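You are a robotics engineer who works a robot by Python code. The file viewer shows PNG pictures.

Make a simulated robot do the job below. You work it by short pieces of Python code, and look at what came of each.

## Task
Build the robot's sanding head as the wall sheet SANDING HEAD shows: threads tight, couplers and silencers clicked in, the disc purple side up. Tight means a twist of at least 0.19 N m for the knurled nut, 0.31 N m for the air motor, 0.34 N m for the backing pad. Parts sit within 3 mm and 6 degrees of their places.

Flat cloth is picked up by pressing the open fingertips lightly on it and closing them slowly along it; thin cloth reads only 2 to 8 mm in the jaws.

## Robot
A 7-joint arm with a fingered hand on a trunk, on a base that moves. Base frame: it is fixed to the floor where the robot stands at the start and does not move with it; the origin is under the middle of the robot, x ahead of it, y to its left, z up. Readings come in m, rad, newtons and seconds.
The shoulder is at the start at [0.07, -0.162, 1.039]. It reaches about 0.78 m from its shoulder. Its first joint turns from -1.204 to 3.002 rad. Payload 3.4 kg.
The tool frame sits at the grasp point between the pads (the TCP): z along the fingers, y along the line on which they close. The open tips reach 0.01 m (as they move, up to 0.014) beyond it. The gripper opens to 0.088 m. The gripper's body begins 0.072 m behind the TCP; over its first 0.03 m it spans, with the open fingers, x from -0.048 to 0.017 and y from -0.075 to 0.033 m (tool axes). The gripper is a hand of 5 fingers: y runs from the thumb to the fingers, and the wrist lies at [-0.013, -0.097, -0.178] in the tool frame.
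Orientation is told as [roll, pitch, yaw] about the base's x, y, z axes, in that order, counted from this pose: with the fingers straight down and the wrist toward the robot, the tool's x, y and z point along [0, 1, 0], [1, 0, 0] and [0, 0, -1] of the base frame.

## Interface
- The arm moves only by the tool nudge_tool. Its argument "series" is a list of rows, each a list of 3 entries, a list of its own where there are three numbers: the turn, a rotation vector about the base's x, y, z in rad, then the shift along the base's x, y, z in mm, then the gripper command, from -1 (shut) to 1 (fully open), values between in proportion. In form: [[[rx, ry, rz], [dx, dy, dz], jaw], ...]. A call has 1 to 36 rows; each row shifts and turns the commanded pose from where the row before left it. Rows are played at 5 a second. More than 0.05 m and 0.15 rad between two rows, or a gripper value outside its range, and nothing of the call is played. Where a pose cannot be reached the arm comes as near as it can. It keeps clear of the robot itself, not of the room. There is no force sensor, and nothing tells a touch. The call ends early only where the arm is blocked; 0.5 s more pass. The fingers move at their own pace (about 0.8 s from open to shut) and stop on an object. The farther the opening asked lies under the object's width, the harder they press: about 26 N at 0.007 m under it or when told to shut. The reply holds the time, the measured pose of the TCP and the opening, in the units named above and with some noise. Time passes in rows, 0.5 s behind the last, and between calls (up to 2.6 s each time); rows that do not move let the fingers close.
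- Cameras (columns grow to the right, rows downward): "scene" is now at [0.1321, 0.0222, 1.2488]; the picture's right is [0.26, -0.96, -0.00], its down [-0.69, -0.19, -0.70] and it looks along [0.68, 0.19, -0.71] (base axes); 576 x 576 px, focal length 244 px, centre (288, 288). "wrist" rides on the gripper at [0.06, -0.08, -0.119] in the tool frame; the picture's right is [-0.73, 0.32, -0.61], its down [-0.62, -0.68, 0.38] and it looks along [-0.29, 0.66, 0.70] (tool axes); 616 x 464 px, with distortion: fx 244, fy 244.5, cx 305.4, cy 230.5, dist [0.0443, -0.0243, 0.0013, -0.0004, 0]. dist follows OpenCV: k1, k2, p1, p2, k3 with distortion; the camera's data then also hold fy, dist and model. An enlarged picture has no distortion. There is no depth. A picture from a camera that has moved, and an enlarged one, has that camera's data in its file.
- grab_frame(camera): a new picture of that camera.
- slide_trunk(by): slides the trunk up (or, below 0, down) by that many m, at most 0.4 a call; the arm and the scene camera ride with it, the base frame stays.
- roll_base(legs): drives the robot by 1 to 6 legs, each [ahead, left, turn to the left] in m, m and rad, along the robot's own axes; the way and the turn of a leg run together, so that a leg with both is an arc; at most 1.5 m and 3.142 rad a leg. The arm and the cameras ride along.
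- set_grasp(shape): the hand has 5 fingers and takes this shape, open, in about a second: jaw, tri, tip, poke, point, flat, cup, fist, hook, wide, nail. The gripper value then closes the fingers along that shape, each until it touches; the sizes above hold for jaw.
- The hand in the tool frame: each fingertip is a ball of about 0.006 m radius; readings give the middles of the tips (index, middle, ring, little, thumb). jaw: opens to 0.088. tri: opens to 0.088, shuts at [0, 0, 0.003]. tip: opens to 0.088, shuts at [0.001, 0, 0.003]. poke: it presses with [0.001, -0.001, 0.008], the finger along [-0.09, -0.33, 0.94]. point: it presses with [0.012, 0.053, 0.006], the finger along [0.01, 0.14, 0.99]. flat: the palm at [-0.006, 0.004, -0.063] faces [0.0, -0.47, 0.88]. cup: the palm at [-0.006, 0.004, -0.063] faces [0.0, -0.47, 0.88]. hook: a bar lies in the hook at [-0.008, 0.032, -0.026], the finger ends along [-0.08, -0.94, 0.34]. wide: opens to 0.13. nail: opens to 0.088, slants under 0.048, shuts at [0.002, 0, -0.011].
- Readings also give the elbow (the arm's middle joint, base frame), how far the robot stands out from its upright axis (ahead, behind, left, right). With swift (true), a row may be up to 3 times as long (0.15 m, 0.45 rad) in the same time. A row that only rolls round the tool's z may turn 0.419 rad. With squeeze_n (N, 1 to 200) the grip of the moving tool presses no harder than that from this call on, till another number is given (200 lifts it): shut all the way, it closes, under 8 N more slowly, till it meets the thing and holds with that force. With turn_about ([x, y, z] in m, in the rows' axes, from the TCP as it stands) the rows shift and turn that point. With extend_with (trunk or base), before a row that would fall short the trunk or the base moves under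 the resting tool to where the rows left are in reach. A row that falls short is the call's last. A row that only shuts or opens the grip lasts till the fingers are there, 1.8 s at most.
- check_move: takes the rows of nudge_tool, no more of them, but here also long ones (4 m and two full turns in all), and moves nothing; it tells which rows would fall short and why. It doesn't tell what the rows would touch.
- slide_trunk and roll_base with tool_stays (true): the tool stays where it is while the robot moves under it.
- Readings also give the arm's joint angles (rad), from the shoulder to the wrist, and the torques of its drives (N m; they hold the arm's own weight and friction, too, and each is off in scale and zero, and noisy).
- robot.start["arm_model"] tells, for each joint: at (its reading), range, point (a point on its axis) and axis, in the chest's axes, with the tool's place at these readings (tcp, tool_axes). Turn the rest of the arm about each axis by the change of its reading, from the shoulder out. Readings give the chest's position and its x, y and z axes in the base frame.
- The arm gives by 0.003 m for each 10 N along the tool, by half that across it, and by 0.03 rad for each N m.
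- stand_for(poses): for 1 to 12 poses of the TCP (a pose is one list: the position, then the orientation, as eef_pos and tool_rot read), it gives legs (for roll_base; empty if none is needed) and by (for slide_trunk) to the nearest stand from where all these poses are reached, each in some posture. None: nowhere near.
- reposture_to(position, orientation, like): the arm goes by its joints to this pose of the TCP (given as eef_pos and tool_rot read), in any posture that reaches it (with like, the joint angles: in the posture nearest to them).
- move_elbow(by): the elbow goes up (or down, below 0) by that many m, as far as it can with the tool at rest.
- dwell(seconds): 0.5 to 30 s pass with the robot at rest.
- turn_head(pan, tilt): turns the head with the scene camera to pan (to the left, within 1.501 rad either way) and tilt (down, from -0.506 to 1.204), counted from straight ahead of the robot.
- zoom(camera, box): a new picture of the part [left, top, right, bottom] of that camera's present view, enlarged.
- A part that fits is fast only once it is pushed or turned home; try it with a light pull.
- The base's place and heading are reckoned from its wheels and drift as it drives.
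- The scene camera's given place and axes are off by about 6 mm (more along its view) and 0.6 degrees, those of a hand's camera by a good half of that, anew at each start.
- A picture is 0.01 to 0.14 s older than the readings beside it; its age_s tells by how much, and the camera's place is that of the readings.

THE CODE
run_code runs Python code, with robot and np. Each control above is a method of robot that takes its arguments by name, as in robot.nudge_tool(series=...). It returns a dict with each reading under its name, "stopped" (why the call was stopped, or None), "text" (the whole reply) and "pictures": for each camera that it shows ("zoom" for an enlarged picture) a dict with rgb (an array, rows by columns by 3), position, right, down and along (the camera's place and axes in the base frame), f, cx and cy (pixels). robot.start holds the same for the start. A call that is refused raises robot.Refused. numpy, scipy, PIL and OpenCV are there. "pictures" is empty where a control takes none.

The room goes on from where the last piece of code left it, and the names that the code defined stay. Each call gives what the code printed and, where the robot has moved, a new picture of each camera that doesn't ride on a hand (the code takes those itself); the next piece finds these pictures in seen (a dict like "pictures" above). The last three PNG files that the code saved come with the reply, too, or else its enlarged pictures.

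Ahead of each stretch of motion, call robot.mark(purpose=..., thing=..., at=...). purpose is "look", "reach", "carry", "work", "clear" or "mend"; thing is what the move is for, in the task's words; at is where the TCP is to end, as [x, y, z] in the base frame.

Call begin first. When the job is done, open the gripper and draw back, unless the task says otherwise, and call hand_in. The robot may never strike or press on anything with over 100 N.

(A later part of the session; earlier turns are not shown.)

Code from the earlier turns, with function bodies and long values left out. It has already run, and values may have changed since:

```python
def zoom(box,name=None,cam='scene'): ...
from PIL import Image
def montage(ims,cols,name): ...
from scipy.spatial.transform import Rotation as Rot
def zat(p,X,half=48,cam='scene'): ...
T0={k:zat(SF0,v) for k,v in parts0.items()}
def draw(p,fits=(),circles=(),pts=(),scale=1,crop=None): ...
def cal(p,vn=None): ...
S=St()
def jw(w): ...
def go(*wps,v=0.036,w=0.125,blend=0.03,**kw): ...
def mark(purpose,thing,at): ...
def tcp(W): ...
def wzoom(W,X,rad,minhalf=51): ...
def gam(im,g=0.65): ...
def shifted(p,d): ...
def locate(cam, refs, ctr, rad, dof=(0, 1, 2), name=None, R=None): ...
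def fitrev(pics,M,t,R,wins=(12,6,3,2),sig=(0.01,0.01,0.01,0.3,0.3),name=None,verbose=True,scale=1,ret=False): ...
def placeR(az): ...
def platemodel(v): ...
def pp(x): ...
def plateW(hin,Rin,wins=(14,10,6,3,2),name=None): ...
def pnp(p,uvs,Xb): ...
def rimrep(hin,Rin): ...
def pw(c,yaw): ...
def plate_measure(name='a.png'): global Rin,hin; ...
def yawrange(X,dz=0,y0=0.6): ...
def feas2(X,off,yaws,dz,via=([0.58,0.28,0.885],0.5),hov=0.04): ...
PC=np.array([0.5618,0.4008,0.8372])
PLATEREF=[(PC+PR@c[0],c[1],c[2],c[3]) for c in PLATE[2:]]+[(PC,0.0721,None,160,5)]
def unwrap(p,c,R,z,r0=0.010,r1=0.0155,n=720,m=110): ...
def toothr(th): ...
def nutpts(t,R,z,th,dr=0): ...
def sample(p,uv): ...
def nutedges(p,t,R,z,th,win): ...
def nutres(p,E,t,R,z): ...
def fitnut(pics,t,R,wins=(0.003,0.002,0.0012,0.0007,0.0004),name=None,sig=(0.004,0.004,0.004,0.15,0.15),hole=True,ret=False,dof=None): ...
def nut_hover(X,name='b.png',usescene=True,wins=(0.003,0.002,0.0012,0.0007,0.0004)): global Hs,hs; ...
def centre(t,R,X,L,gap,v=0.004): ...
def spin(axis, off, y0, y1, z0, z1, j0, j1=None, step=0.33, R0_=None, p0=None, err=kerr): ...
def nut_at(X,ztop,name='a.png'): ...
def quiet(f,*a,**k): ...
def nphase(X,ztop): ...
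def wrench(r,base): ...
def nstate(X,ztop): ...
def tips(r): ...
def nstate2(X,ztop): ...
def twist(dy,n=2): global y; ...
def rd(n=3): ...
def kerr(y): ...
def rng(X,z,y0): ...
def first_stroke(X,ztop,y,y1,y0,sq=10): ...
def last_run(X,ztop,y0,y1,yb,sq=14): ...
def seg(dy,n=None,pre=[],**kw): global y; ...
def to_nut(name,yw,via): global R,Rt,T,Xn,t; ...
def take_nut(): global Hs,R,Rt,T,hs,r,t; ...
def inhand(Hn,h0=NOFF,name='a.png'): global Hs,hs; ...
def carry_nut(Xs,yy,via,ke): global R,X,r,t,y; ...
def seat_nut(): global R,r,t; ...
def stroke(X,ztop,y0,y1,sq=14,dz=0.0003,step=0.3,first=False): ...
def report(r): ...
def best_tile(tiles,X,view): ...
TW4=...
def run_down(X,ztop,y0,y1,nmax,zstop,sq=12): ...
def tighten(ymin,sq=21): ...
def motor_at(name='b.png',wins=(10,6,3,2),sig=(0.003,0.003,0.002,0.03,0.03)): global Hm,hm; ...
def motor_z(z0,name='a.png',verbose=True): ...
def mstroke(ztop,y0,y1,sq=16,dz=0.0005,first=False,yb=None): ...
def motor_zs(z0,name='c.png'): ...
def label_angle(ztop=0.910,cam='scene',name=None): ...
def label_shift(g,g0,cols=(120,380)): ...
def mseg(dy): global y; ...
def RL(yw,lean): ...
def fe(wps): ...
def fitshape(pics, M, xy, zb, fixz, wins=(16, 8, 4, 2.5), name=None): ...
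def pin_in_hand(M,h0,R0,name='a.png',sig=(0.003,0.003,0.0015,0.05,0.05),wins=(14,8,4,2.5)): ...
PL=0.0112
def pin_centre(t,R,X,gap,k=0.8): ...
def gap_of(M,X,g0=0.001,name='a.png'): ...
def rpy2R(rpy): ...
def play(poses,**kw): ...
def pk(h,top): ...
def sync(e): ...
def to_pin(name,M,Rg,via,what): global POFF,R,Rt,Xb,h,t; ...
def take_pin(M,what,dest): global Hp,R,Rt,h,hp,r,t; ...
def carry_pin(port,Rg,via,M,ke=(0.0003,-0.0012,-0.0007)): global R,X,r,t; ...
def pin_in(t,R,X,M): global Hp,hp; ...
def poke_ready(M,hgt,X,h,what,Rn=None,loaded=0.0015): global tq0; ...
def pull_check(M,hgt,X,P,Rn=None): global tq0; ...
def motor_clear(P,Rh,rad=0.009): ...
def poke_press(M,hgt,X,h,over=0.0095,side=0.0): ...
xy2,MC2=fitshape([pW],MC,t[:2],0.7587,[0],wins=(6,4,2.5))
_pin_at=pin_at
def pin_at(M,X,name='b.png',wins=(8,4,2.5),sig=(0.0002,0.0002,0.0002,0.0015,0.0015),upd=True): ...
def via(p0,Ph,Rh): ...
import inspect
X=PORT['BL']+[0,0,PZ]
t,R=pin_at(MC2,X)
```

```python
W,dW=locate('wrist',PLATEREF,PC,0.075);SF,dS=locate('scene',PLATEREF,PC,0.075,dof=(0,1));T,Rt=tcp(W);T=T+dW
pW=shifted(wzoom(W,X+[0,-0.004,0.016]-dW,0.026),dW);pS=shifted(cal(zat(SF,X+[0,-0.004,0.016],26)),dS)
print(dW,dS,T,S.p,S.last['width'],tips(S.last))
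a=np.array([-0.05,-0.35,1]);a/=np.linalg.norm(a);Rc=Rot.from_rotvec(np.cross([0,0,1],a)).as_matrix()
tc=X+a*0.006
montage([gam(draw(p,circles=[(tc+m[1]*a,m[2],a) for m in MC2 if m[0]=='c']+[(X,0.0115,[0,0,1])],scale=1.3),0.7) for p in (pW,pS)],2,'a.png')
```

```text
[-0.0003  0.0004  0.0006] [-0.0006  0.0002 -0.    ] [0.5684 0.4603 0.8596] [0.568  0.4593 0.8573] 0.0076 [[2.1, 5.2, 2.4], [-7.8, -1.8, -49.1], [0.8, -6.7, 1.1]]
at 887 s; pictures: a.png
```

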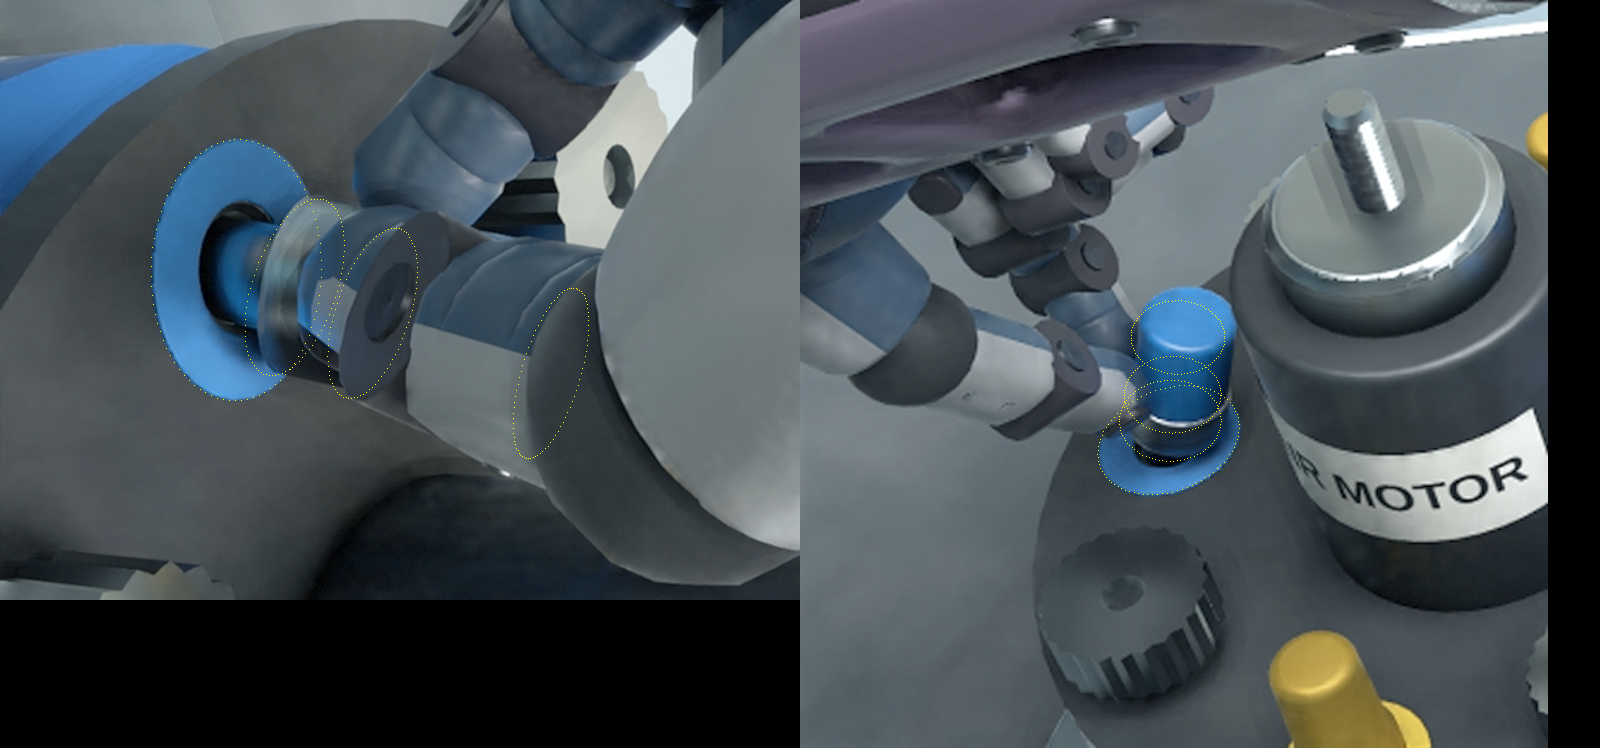

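```python
mark('mend','coupler',S.p+[0,0,0.003])
r=play([(S.p+[0,0.0005,0.002],S.R,jw(0.024))]*2)
def look2(name='a.png',M=MC2,tc=None,a=None):
    global pW,pS,T,Rt,dW,dS
    W,dW=locate('wrist',PLATEREF,PC,0.075);SF,dS=locate('scene',PLATEREF,PC,0.075,dof=(0,1));T,Rt=tcp(W);T=T+dW
    pW=shifted(wzoom(W,X+[0,-0.003,0.016]-dW,0.026),dW);pS=shifted(cal(zat(SF,X+[0,-0.004,0.016],26)),dS)
    cs=[(X,0.0115,[0,0,1])]+([] if tc is None else [(tc+m[1]*a,m[2],a) for m in M if m[0]=='c'])
    montage([gam(draw(p,circles=cs,scale=1.3),0.7) for p in (pW,pS)],2,name)
look2(tc=tc,a=a);print(T-S.p)
```

```text
t 888.1 pos [0.5691 0.4577 0.8595] rot [-0.357, 0.005, 0.249] w 0.0217 | err mm [ 1.1 -2.1  0.2] mrad [ 5. -1. -1.] stopped None
   q [1.691, -0.29, -2.03, 1.155, -1.958, 1.405, -1.717] tq [9.76, 1.18, 4.72, -1.8, -0.53, 0.23, 0.01] chest z 1.1001
[ 0.0009 -0.0017 -0.0011]
at 888 s; pictures: scene, a.png
```

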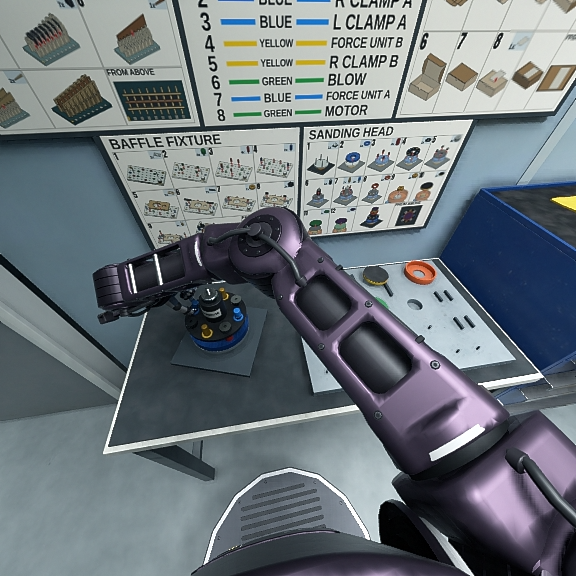

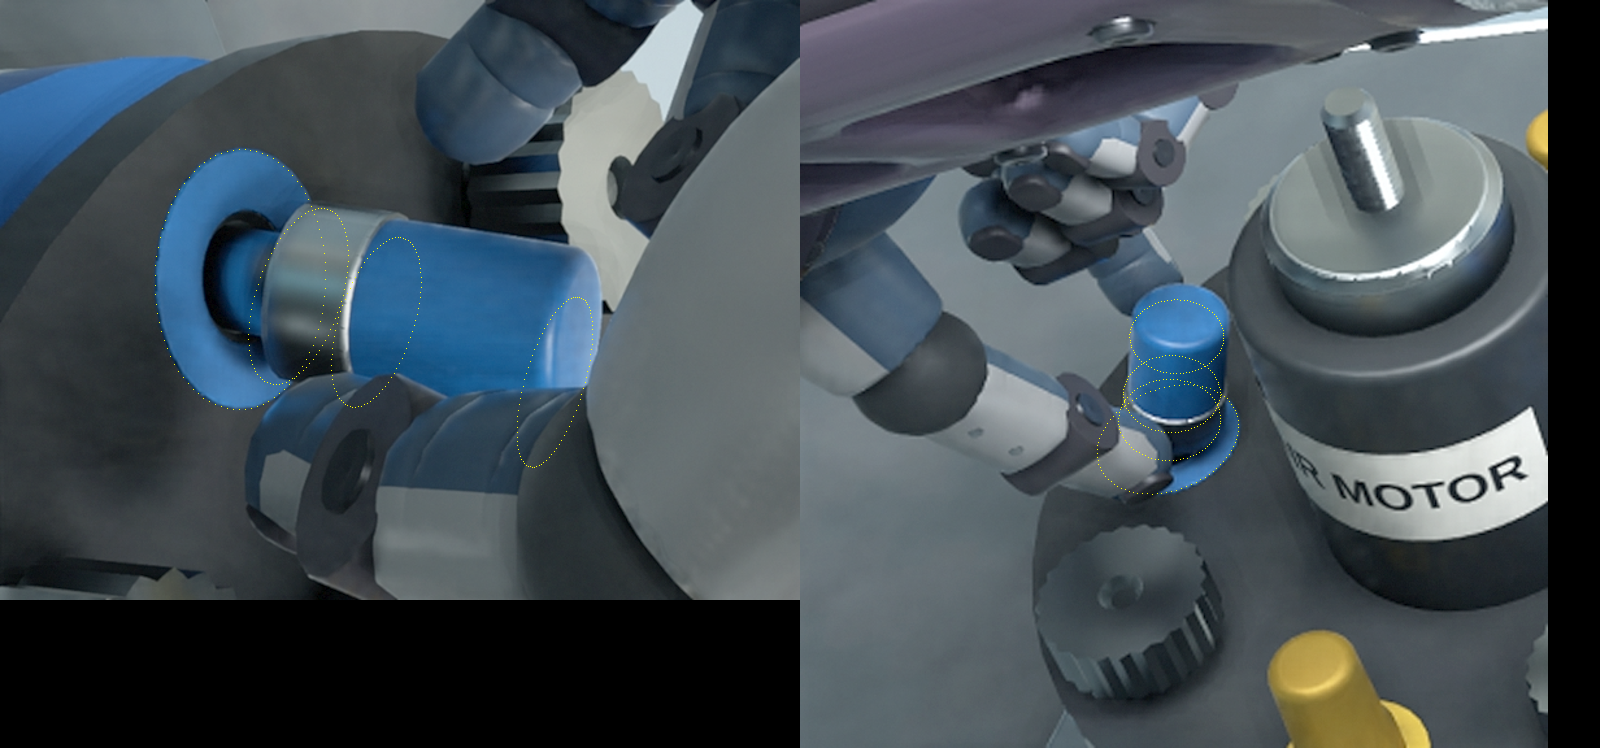

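```python
a=np.array([0.02,-0.26,1]);a/=np.linalg.norm(a);Rc=Rot.from_rotvec(np.cross([0,0,1],a)).as_matrix()
tc=X+a*0.007
MCb=MC2+[('c',0.0253,0.0066,None,'near')][:0]
tc,Rc=fitrev([pW,pS],MCb,tc,Rc,wins=(20,14,8,4,2.5),sig=(0.003,0.003,0.003,0.1,0.1),name='a.png',scale=1.3)
print((tc-X)*1000,(tc-PL*Rc[:,2]-X)*1000,Rt.T@(tc-T)*1000,Rt.T@Rc[:,2])
```

```text
fit t [0.5692 0.4531 0.8427] axis deg [  5.42 -15.94  54.77] rms 0.63 n 250 / 263
[ 0.9769 -2.3244  4.8642] [-0.0821  0.7917 -5.8413] [ 0.8073 -0.7538 16.2935] [-0.6094  0.0162 -0.7927]
at 888 s; pictures: a.png
```

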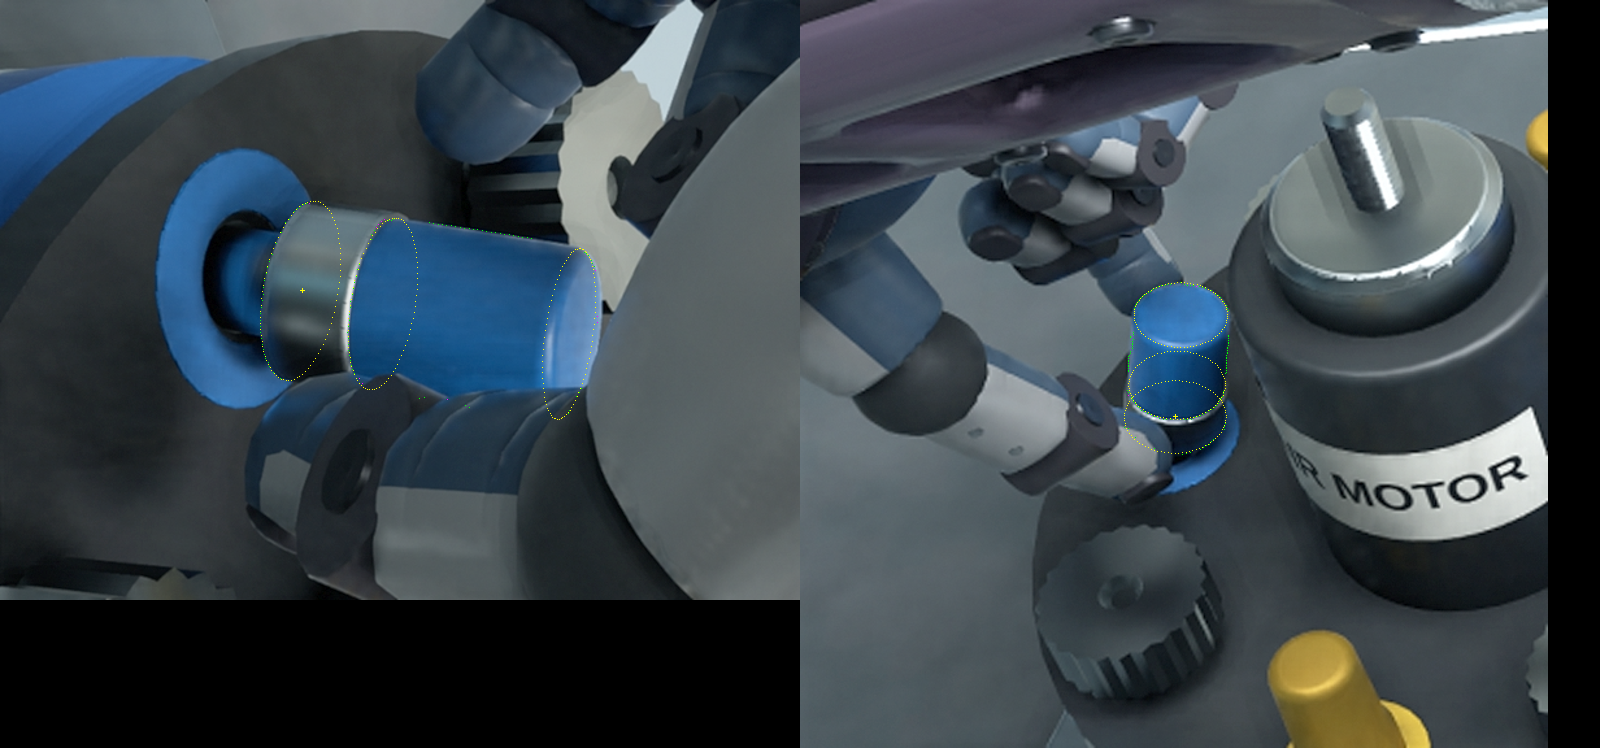

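```python
Q=tc+0.0165*Rc[:,2];hq=Rt.T@(Q-T);d=Rt@(hq-np.array([0.0006,-0.0013,0.003]));print(hq*1000,d*1000,motor_clear(S.p+d,S.R).min())
mark('mend','coupler',S.p+d)
r=go((S.p+d,),v=0.004)
look2('a.png');tc,Rc=fitrev([pW,pS],MC2,tc,Rc,wins=(8,4,2.5),sig=(0.002,0.002,0.002,0.05,0.05),name='a.png',scale=1.3)
Q=tc+0.0165*Rc[:,2];print('pinch point in hand',Rt.T@(Q-T)*1000,tips(r))
```

```text
[-9.2474 -0.4869  3.2137] [ 3.1057 -8.8036  3.2448] 16.0
t 889.4 pos [0.5734 0.4503 0.8607] rot [-0.358, 0.004, 0.25] w 0.0224 | err mm [ 2.3 -0.7 -1.8] mrad [ 5. -2.  0.] stopped None
   q [1.705, -0.26, -2.03, 1.196, -1.96, 1.405, -1.709] tq [9.58, 1.36, 4.81, -1.75, -0.51, 0.24, 0.02] chest z 1.1001
  fit t [0.5693 0.4532 0.8428] axis deg [  4.58 -16.19  54.77] rms 0.58 n 210 / 238
pinch point in hand [-0.4734 -1.8842  3.0448] [[0.3, 16.9, 4.4], [-7.3, -3.5, -40.6], [0.4, -19.8, 2.8]]
at 889 s; pictures: scene, a.png
```

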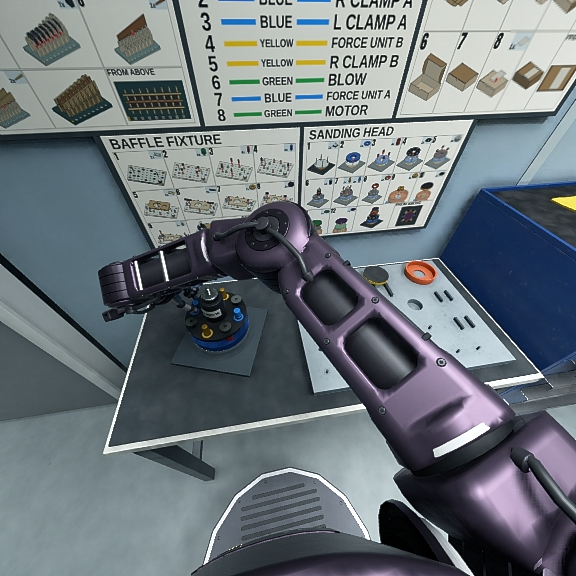

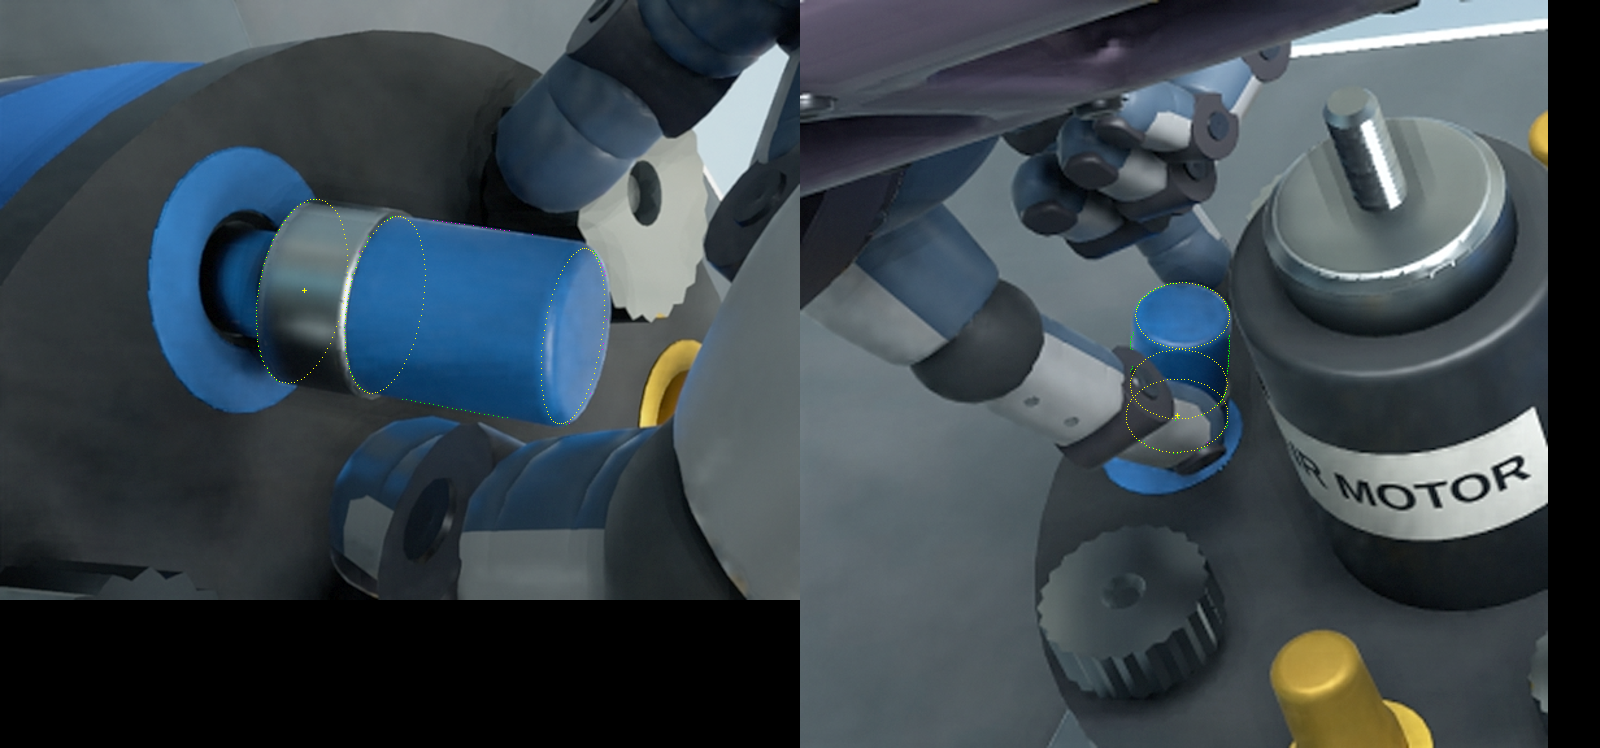

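```python
p1=S.p-0.0015*Rt[:,0]
r=play([(p1,S.R,S.j),(p1,S.R,-1)],squeeze_n=3,quiet=True);print(r['width'],tips(r))
dq=X+[0,0,0.0212]-Q;print(dq*1000)
r=go((p1+dq*[1.15,1.15,1],),v=0.003);print(r['width'],tips(r))
look2('a.png');tc,Rc=fitrev([pW,pS],MC2,X+[0,0,0.003],np.eye(3),wins=(20,14,8,4,2.5),sig=(0.002,0.002,0.003,0.05,0.05),name='a.png',scale=1.3)
print((tc-X)*1000,Rt.T@(tc-T)*1000)
```

```text
0.0113 [[1.4, 9.0, 3.1], [-6.4, -3.0, -42.9], [-0.4, -13.1, 1.8]]
[-2.3432  6.8817  0.4077]
t 892.0 pos [0.5703 0.4564 0.8621] rot [-0.358, 0.007, 0.248] w 0.0115 | err mm [ 1.6 -1.2 -1.3] mrad [ 4.  1. -2.] stopped None
   q [1.7, -0.283, -2.026, 1.168, -1.955, 1.408, -1.719] tq [9.25, 0.15, 4.59, -1.59, -0.51, 0.19, 0.06] chest z 1.1001
0.0115 [[1.4, 9.0, 3.1], [-8.1, -3.4, -44.1], [-0.4, -13.1, 1.8]]
  fit t [0.5681 0.4563 0.8424] axis deg [-0.74  5.39 57.04] rms 0.54 n 230 / 241
[-0.1789  0.9174  4.58  ] [ 7.664  -1.7607 18.42  ]
at 892 s; pictures: scene, a.png
```

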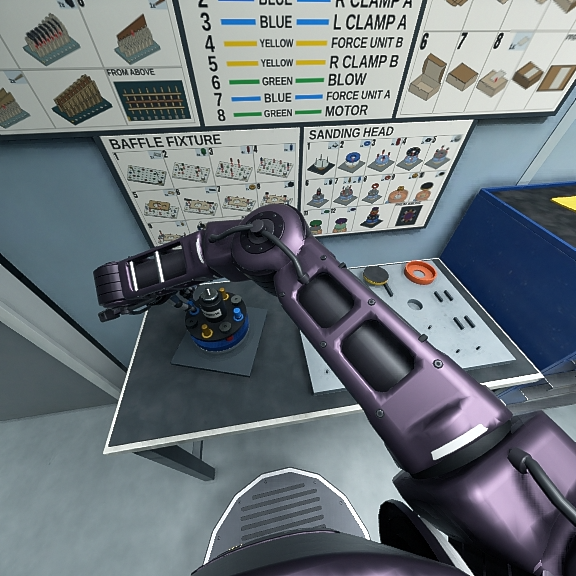

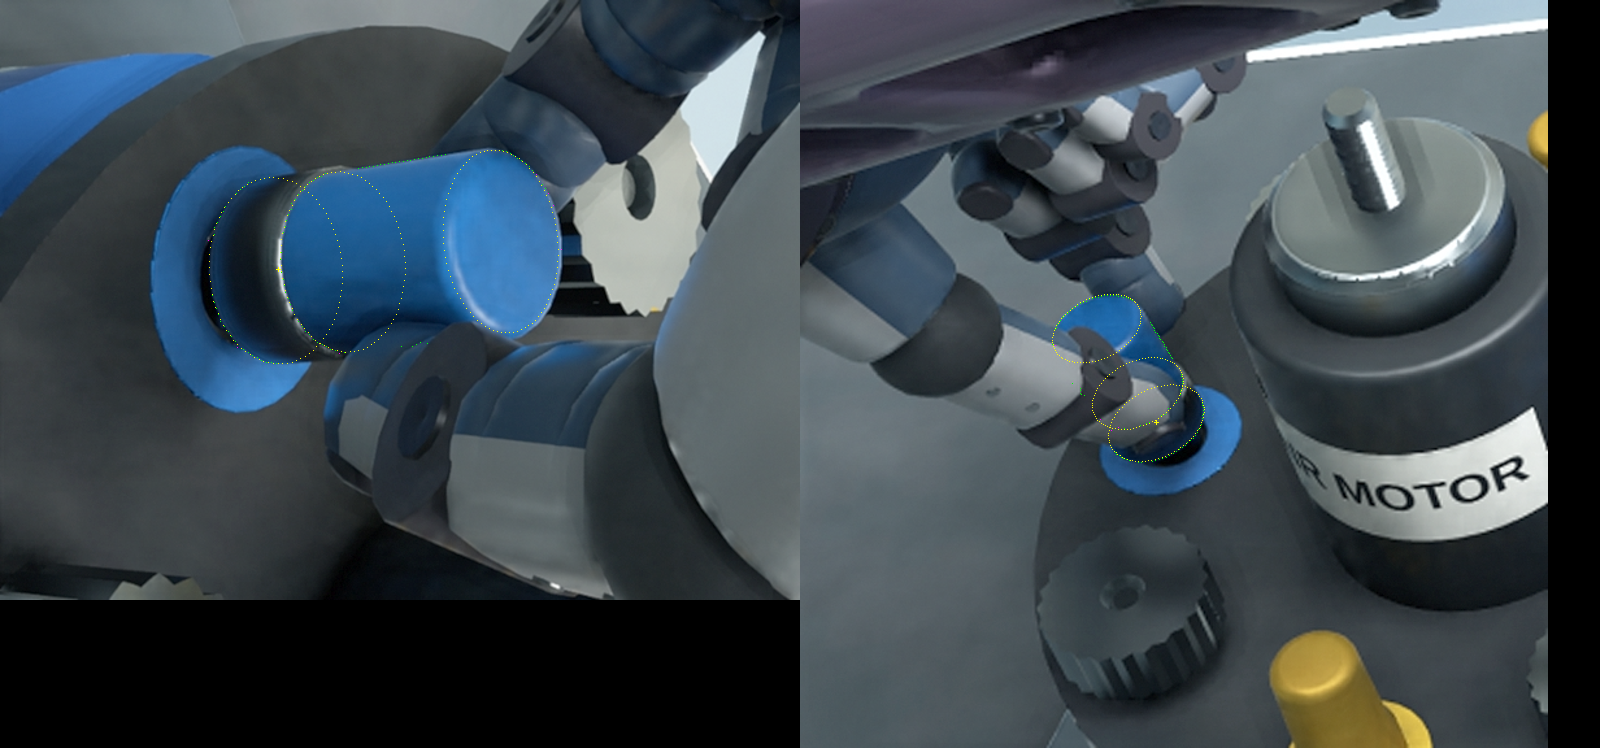

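```python
r=go((S.p+[0.0002,-0.0027,-0.0008],),(S.p+[0.0002,-0.003,-0.0048],),v=0.0025,blend=0.0005);print(r['width'],tips(r))
look2('a.png');tc,Rc=fitrev([pW,pS],MC2,X+[0,0,0.001],np.eye(3),wins=(20,14,8,4,2.5),sig=(0.002,0.002,0.003,0.05,0.05),name='a.png',scale=1.3)
print((tc-X)*1000,Rt.T@(tc-T)*1000,(T-S.p)*1000)
```

```text
t 893.4 pos [0.5702 0.453  0.8576] rot [-0.358, 0.004, 0.25] w 0.0115 | err mm [ 1.3 -1.6 -1. ] mrad [ 5. -2.  0.] stopped None
   q [1.696, -0.274, -2.033, 1.183, -1.962, 1.403, -1.707] tq [8.88, 0.44, 4.41, -1.69, -0.4, 0.03, -0.02] chest z 1.1001
0.0115 [[1.4, 9.0, 3.1], [-8.1, -3.4, -44.1], [-0.4, -13.1, 1.8]]
  fit t [0.5678 0.4555 0.8388] axis deg [-0.73  0.91 57.28] rms 0.62 n 206 / 219
[-0.4509  0.0448  0.9786] [ 9.0571 -1.3283 17.4483] [ 0.8602 -1.0275 -0.3464]
at 893 s; pictures: scene, a.png
```

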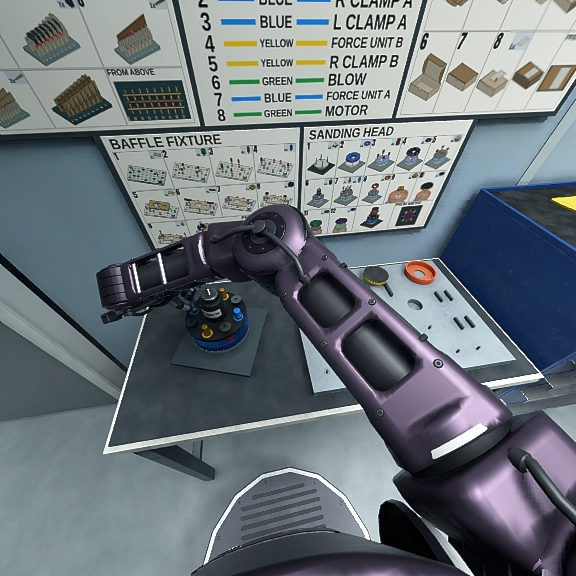

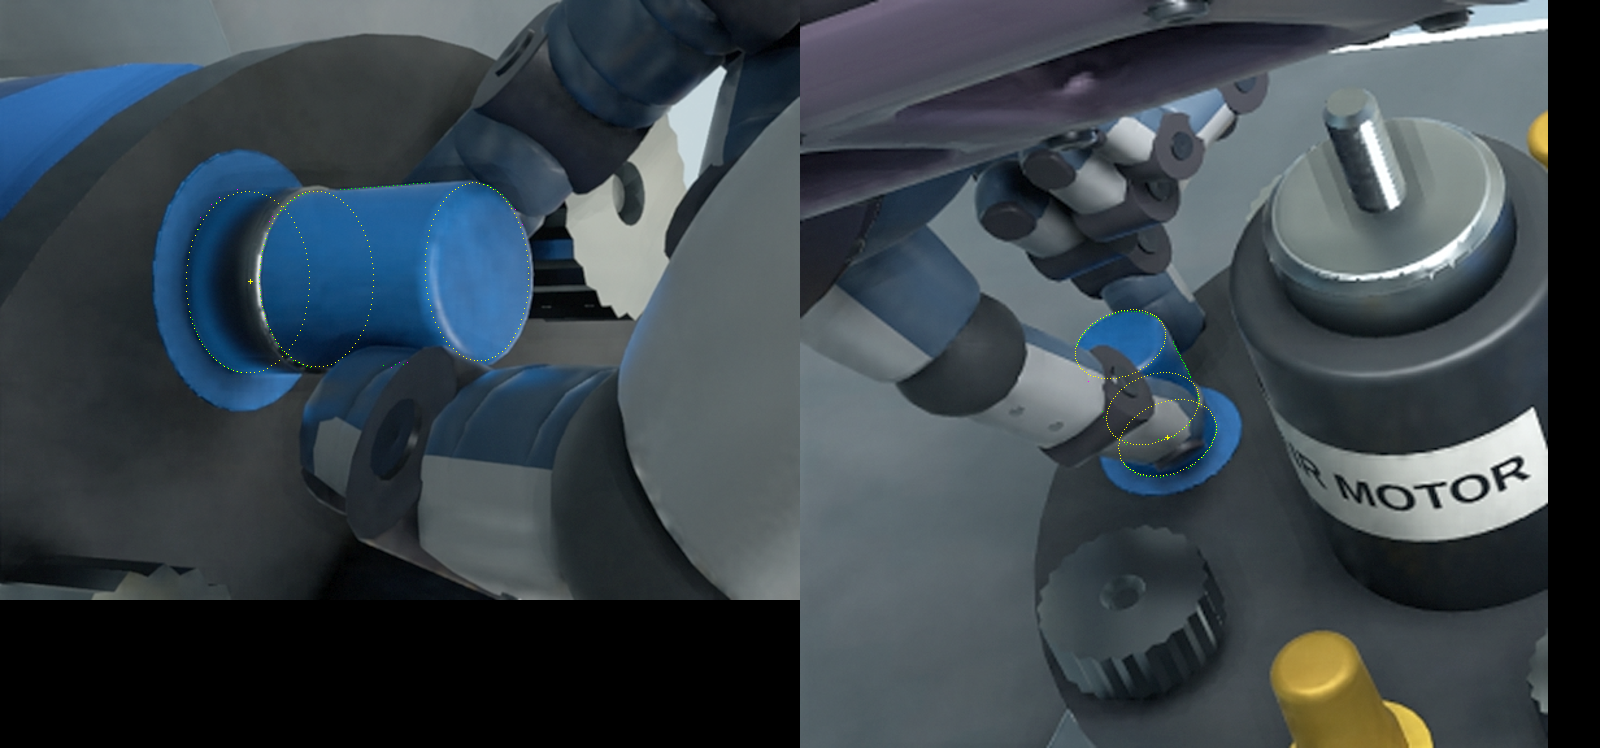

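```python
h=Rt.T@(tc-T)
h=poke_ready(MC2,0.026,X,h,'coupler',loaded=0.0007)
```

```text
[[1.8, 3.2, 2.9], [-6.6, -3.1, -37.1], [-21.1, -6.1, -42.0], [-32.1, -6.7, -46.9], [8.8, 1.2, -32.6]]
  gap mm 2.4 xy [-1.21  0.94] tilt [-0.  0.] in hand [15.5  0.7 37. ] true-cmd [ 1.1 -0.7 -1.5] [[1.8, 3.2, 2.9], [8.8, 1.2, -32.6]] (array([0., 0., 0.]), np.float64(0.0))
at 898 s; pictures: scene, a.png
```

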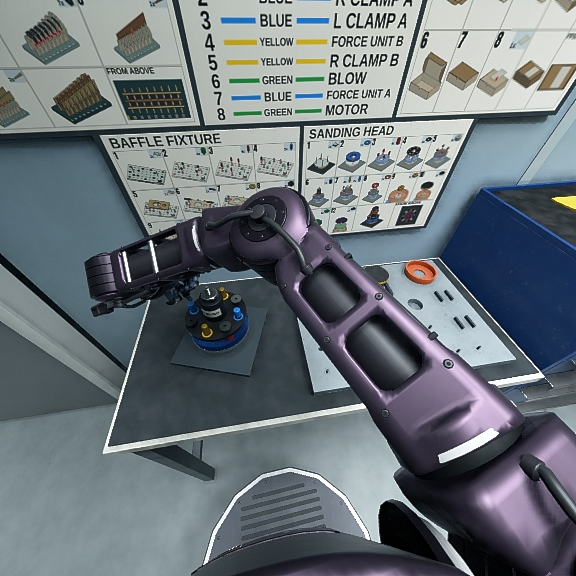

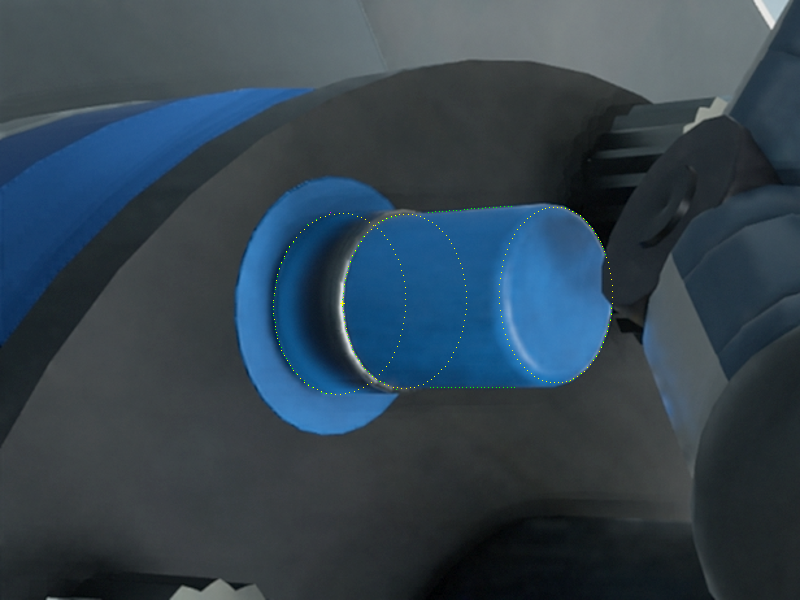

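```python
h=h+S.R.T@np.array([0.0010,-0.0009,-0.0013])
P=poke_press(MC2,0.026,X,h,over=0.008,side=0.0015)
look2('a.png');tc,Rc=fitrev([pW,pS],MC2,X+[0,0,0.0],np.eye(3),wins=(12,8,4,2.5),sig=(0.002,0.002,0.003,0.05,0.05),name='a.png',scale=1.3)
print((tc-X)*1000,Rt.T@(tc-T)*1000,(T-S.p)*1000)
```

```text
press from [ 0.2 -0.3  6.1]
  gap mm 0.03 xy [-0.    0.06] tilt [0. 0.] in hand [12.6  2.4 32.3] true-cmd [1.1 0.1 4.8] [[2.3, 0.2, 2.9], [5.3, -3.7, -34.6]] (array([ 3.5, -2.1, 10.8]), np.float64(0.03))
  fit t [0.5685 0.4554 0.8378] axis deg [-0.75 -0.3  57.29] rms 0.64 n 258 / 276
[ 0.2327  0.0096 -0.0343] [12.5896  2.4002 32.4228] [1.2472 0.1148 4.8767]
at 900 s; pictures: scene, b.png, a.png
```

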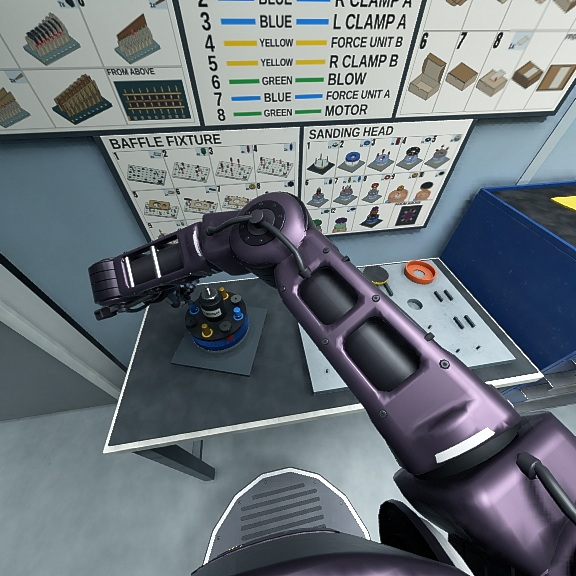

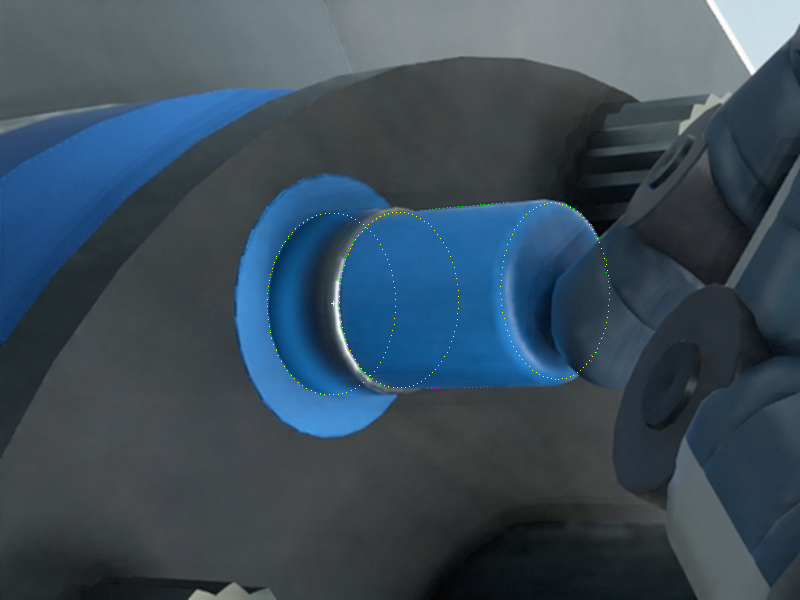

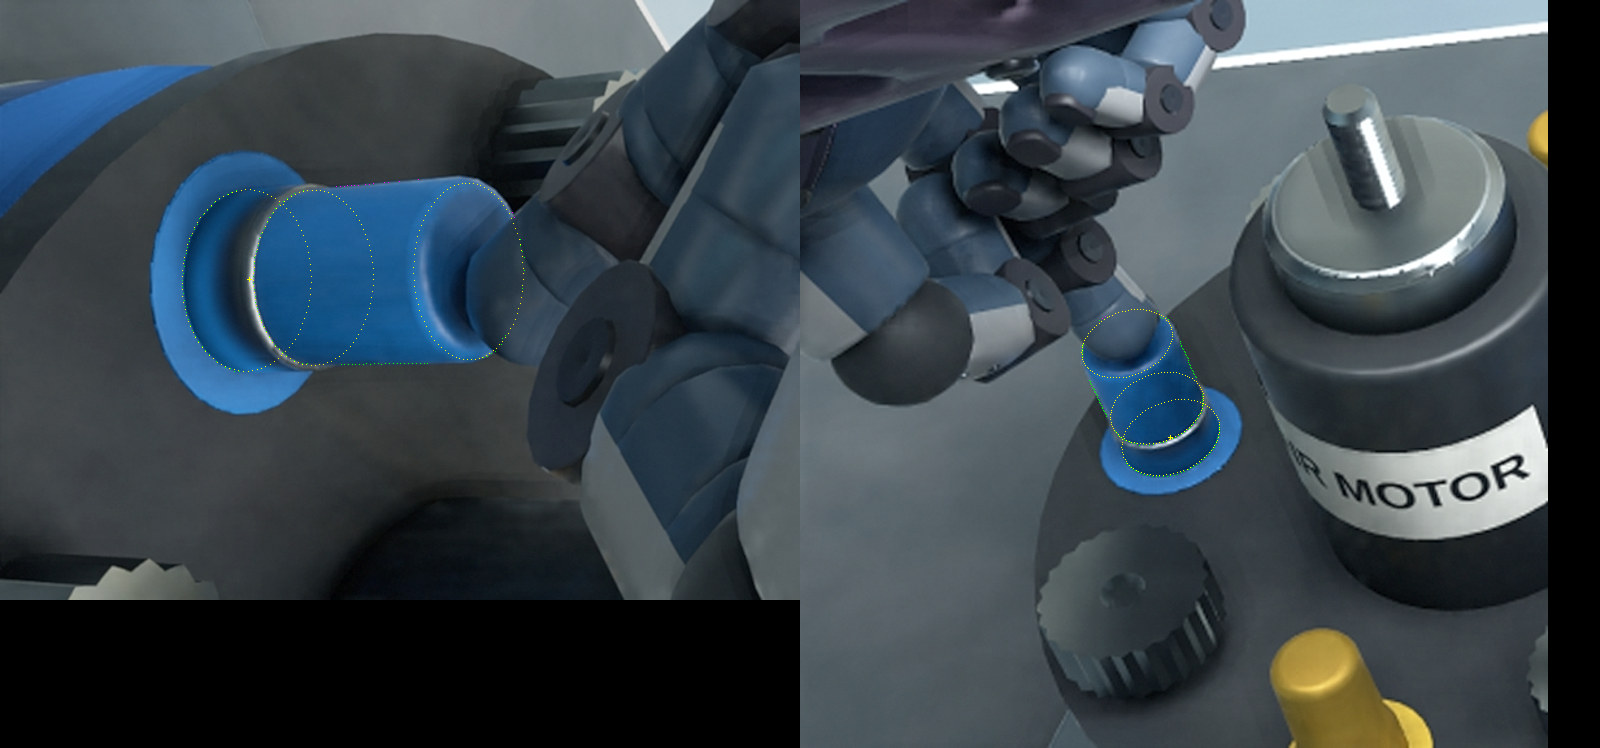

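```python
ydir=S.R[:,1].copy();ydir[2]=0
r=go((S.p+[0,0,-0.003]-0.0005*ydir,),v=0.003,quiet=True);g,h2=gap_of(MC2,X,0.0,'b.png')
print('lift',pull_check(MC2,0.026,X,P))
look2('a.png');tc,Rc=fitrev([pW,pS],MC2,X+[0,0,0.0],np.eye(3),wins=(12,8,4,2.5),sig=(0.002,0.002,0.003,0.05,0.05),name='a.png',scale=1.3)
print((tc-X)*1000,Rt.T@(tc-T)*1000,(T-S.p)*1000,S.last['width'])
```

```text
gap mm -0.04 xy [0.   0.04] tilt [-0.  0.] in hand [12.5  2.1 32.4] true-cmd [1.6 0.6 7.8] [[1.9, 1.6, 2.8], [5.3, -3.7, -34.6]] (array([ 4.6, -3.4, 14.9]), np.float64(-0.08))
  gap mm 1.04 xy [-0.78  0.66] tilt [-0.  0.] in hand [13.8 -1.1 38.1] true-cmd [ 0.6 -1.  -1.2] [[0.6, 47.7, 2.1], [0.0, -47.5, 2.8]] (array([0., 0., 0.]), np.float64(0.0))
  gap mm 0.06 xy [-0.    0.08] tilt [0. 0.] in hand [ 5.2 -0.8 20.7] true-cmd [ 0.5 -0.7 -1.1] [[-0.2, 10.9, 4.4], [0.1, -12.7, 3.0]] (array([0.2, 1.1, 1.7]), np.float64(-0.01))
  gap mm 0.08 xy [-0.   0.1] tilt [0. 0.] in hand [ 5.5 -1.1 21.3] true-cmd [ 0.9 -0.7 -2.4] [[-0.2, 10.9, 4.4], [0.1, -14.5, 2.7]] (array([-1. ,  0.4, -1.3]), np.float64(-0.02))
lift 2.0136964805961277e-05
  fit t [0.5686 0.4553 0.8376] axis deg [-0.14  0.56 57.29] rms 0.63 n 246 / 253
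[ 0.3253 -0.157  -0.2044] [ 5.2683 -0.8982 21.6838] [ 0.9875 -0.6848 -2.3941] 0.0104
at 908 s; pictures: scene, b.png, c.png, a.png
```

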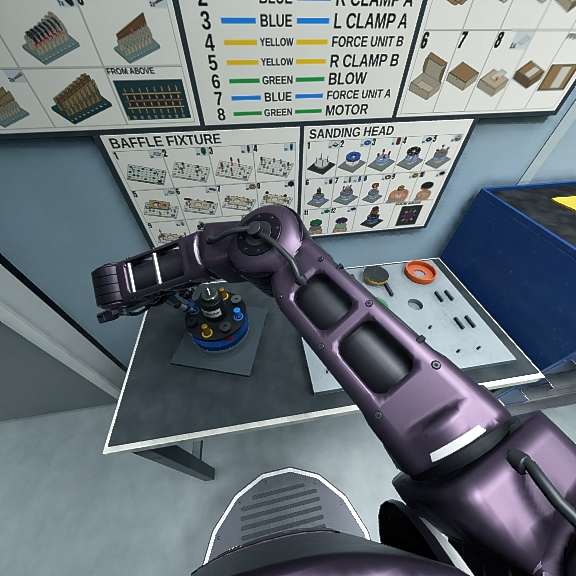

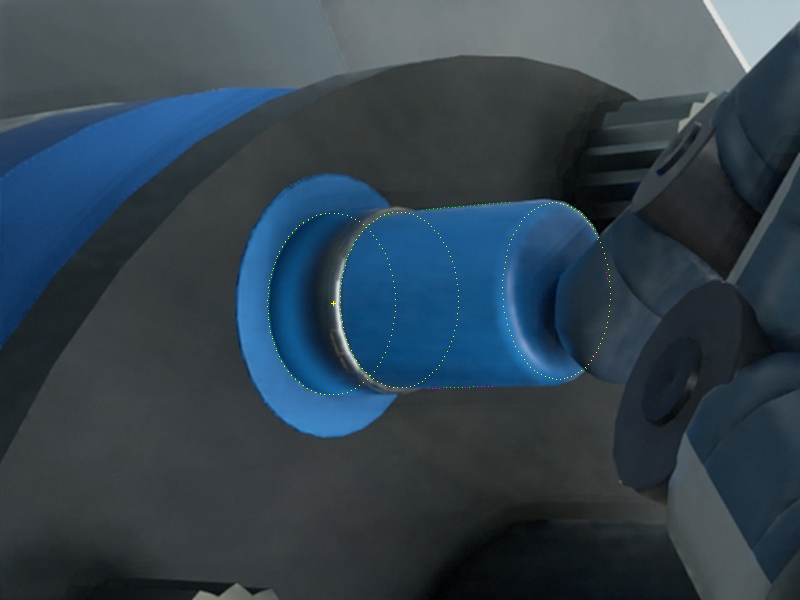

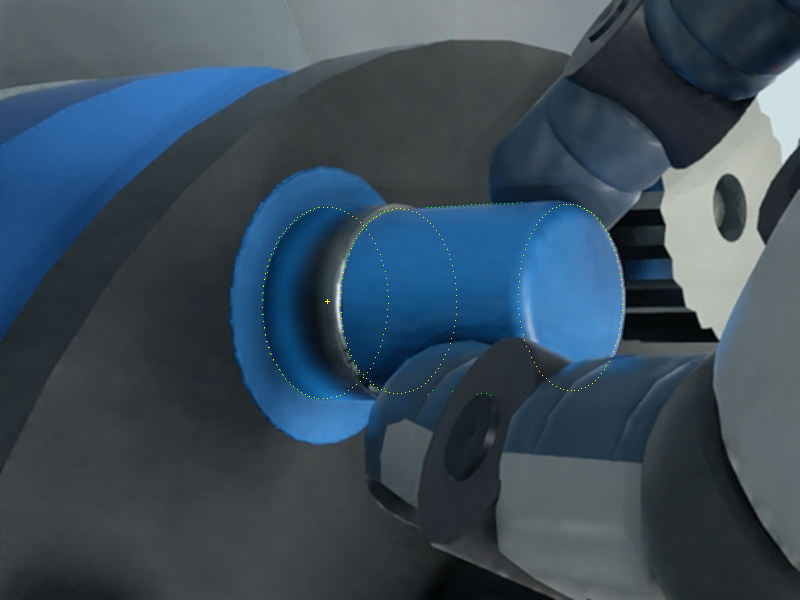

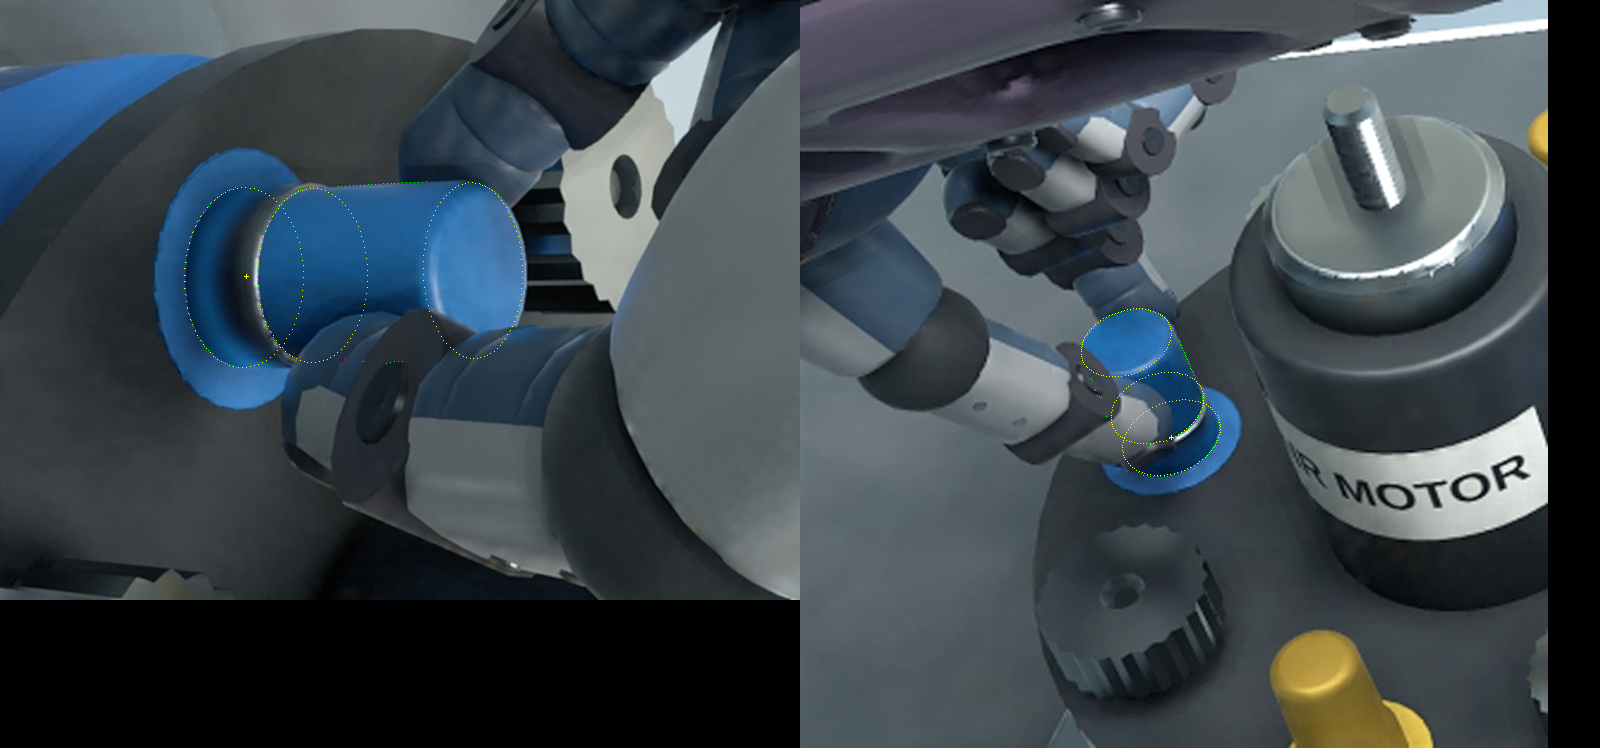

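```python
print(type(TW4['guard']),type(T0),list(T0.keys())[:40] if isinstance(T0,dict) else len(T0))
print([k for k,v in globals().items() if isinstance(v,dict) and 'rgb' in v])
g_=TW4['guard'];g_=g_ if isinstance(g_,list) else [g_]
montage([gam(Image.fromarray(p['rgb']),0.8) for p in g_],2,'a.png')
p_=TW4['pad'];p_=p_ if isinstance(p_,list) else [p_]
montage([gam(Image.fromarray(p['rgb']),0.8) for p in p_],2,'b.png')
z=zoom([300,160,460,250]);Image.fromarray(z['rgb']).save('c.png')
```

```text
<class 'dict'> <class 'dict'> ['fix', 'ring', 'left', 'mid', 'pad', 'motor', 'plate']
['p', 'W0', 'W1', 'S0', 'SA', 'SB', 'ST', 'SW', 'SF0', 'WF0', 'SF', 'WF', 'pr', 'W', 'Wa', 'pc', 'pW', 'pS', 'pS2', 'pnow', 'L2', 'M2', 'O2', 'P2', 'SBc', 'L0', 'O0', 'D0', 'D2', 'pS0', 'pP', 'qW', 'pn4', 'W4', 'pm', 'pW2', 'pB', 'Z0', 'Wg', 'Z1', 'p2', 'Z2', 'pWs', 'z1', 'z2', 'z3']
at 908 s; pictures: a.png, b.png, c.png
```

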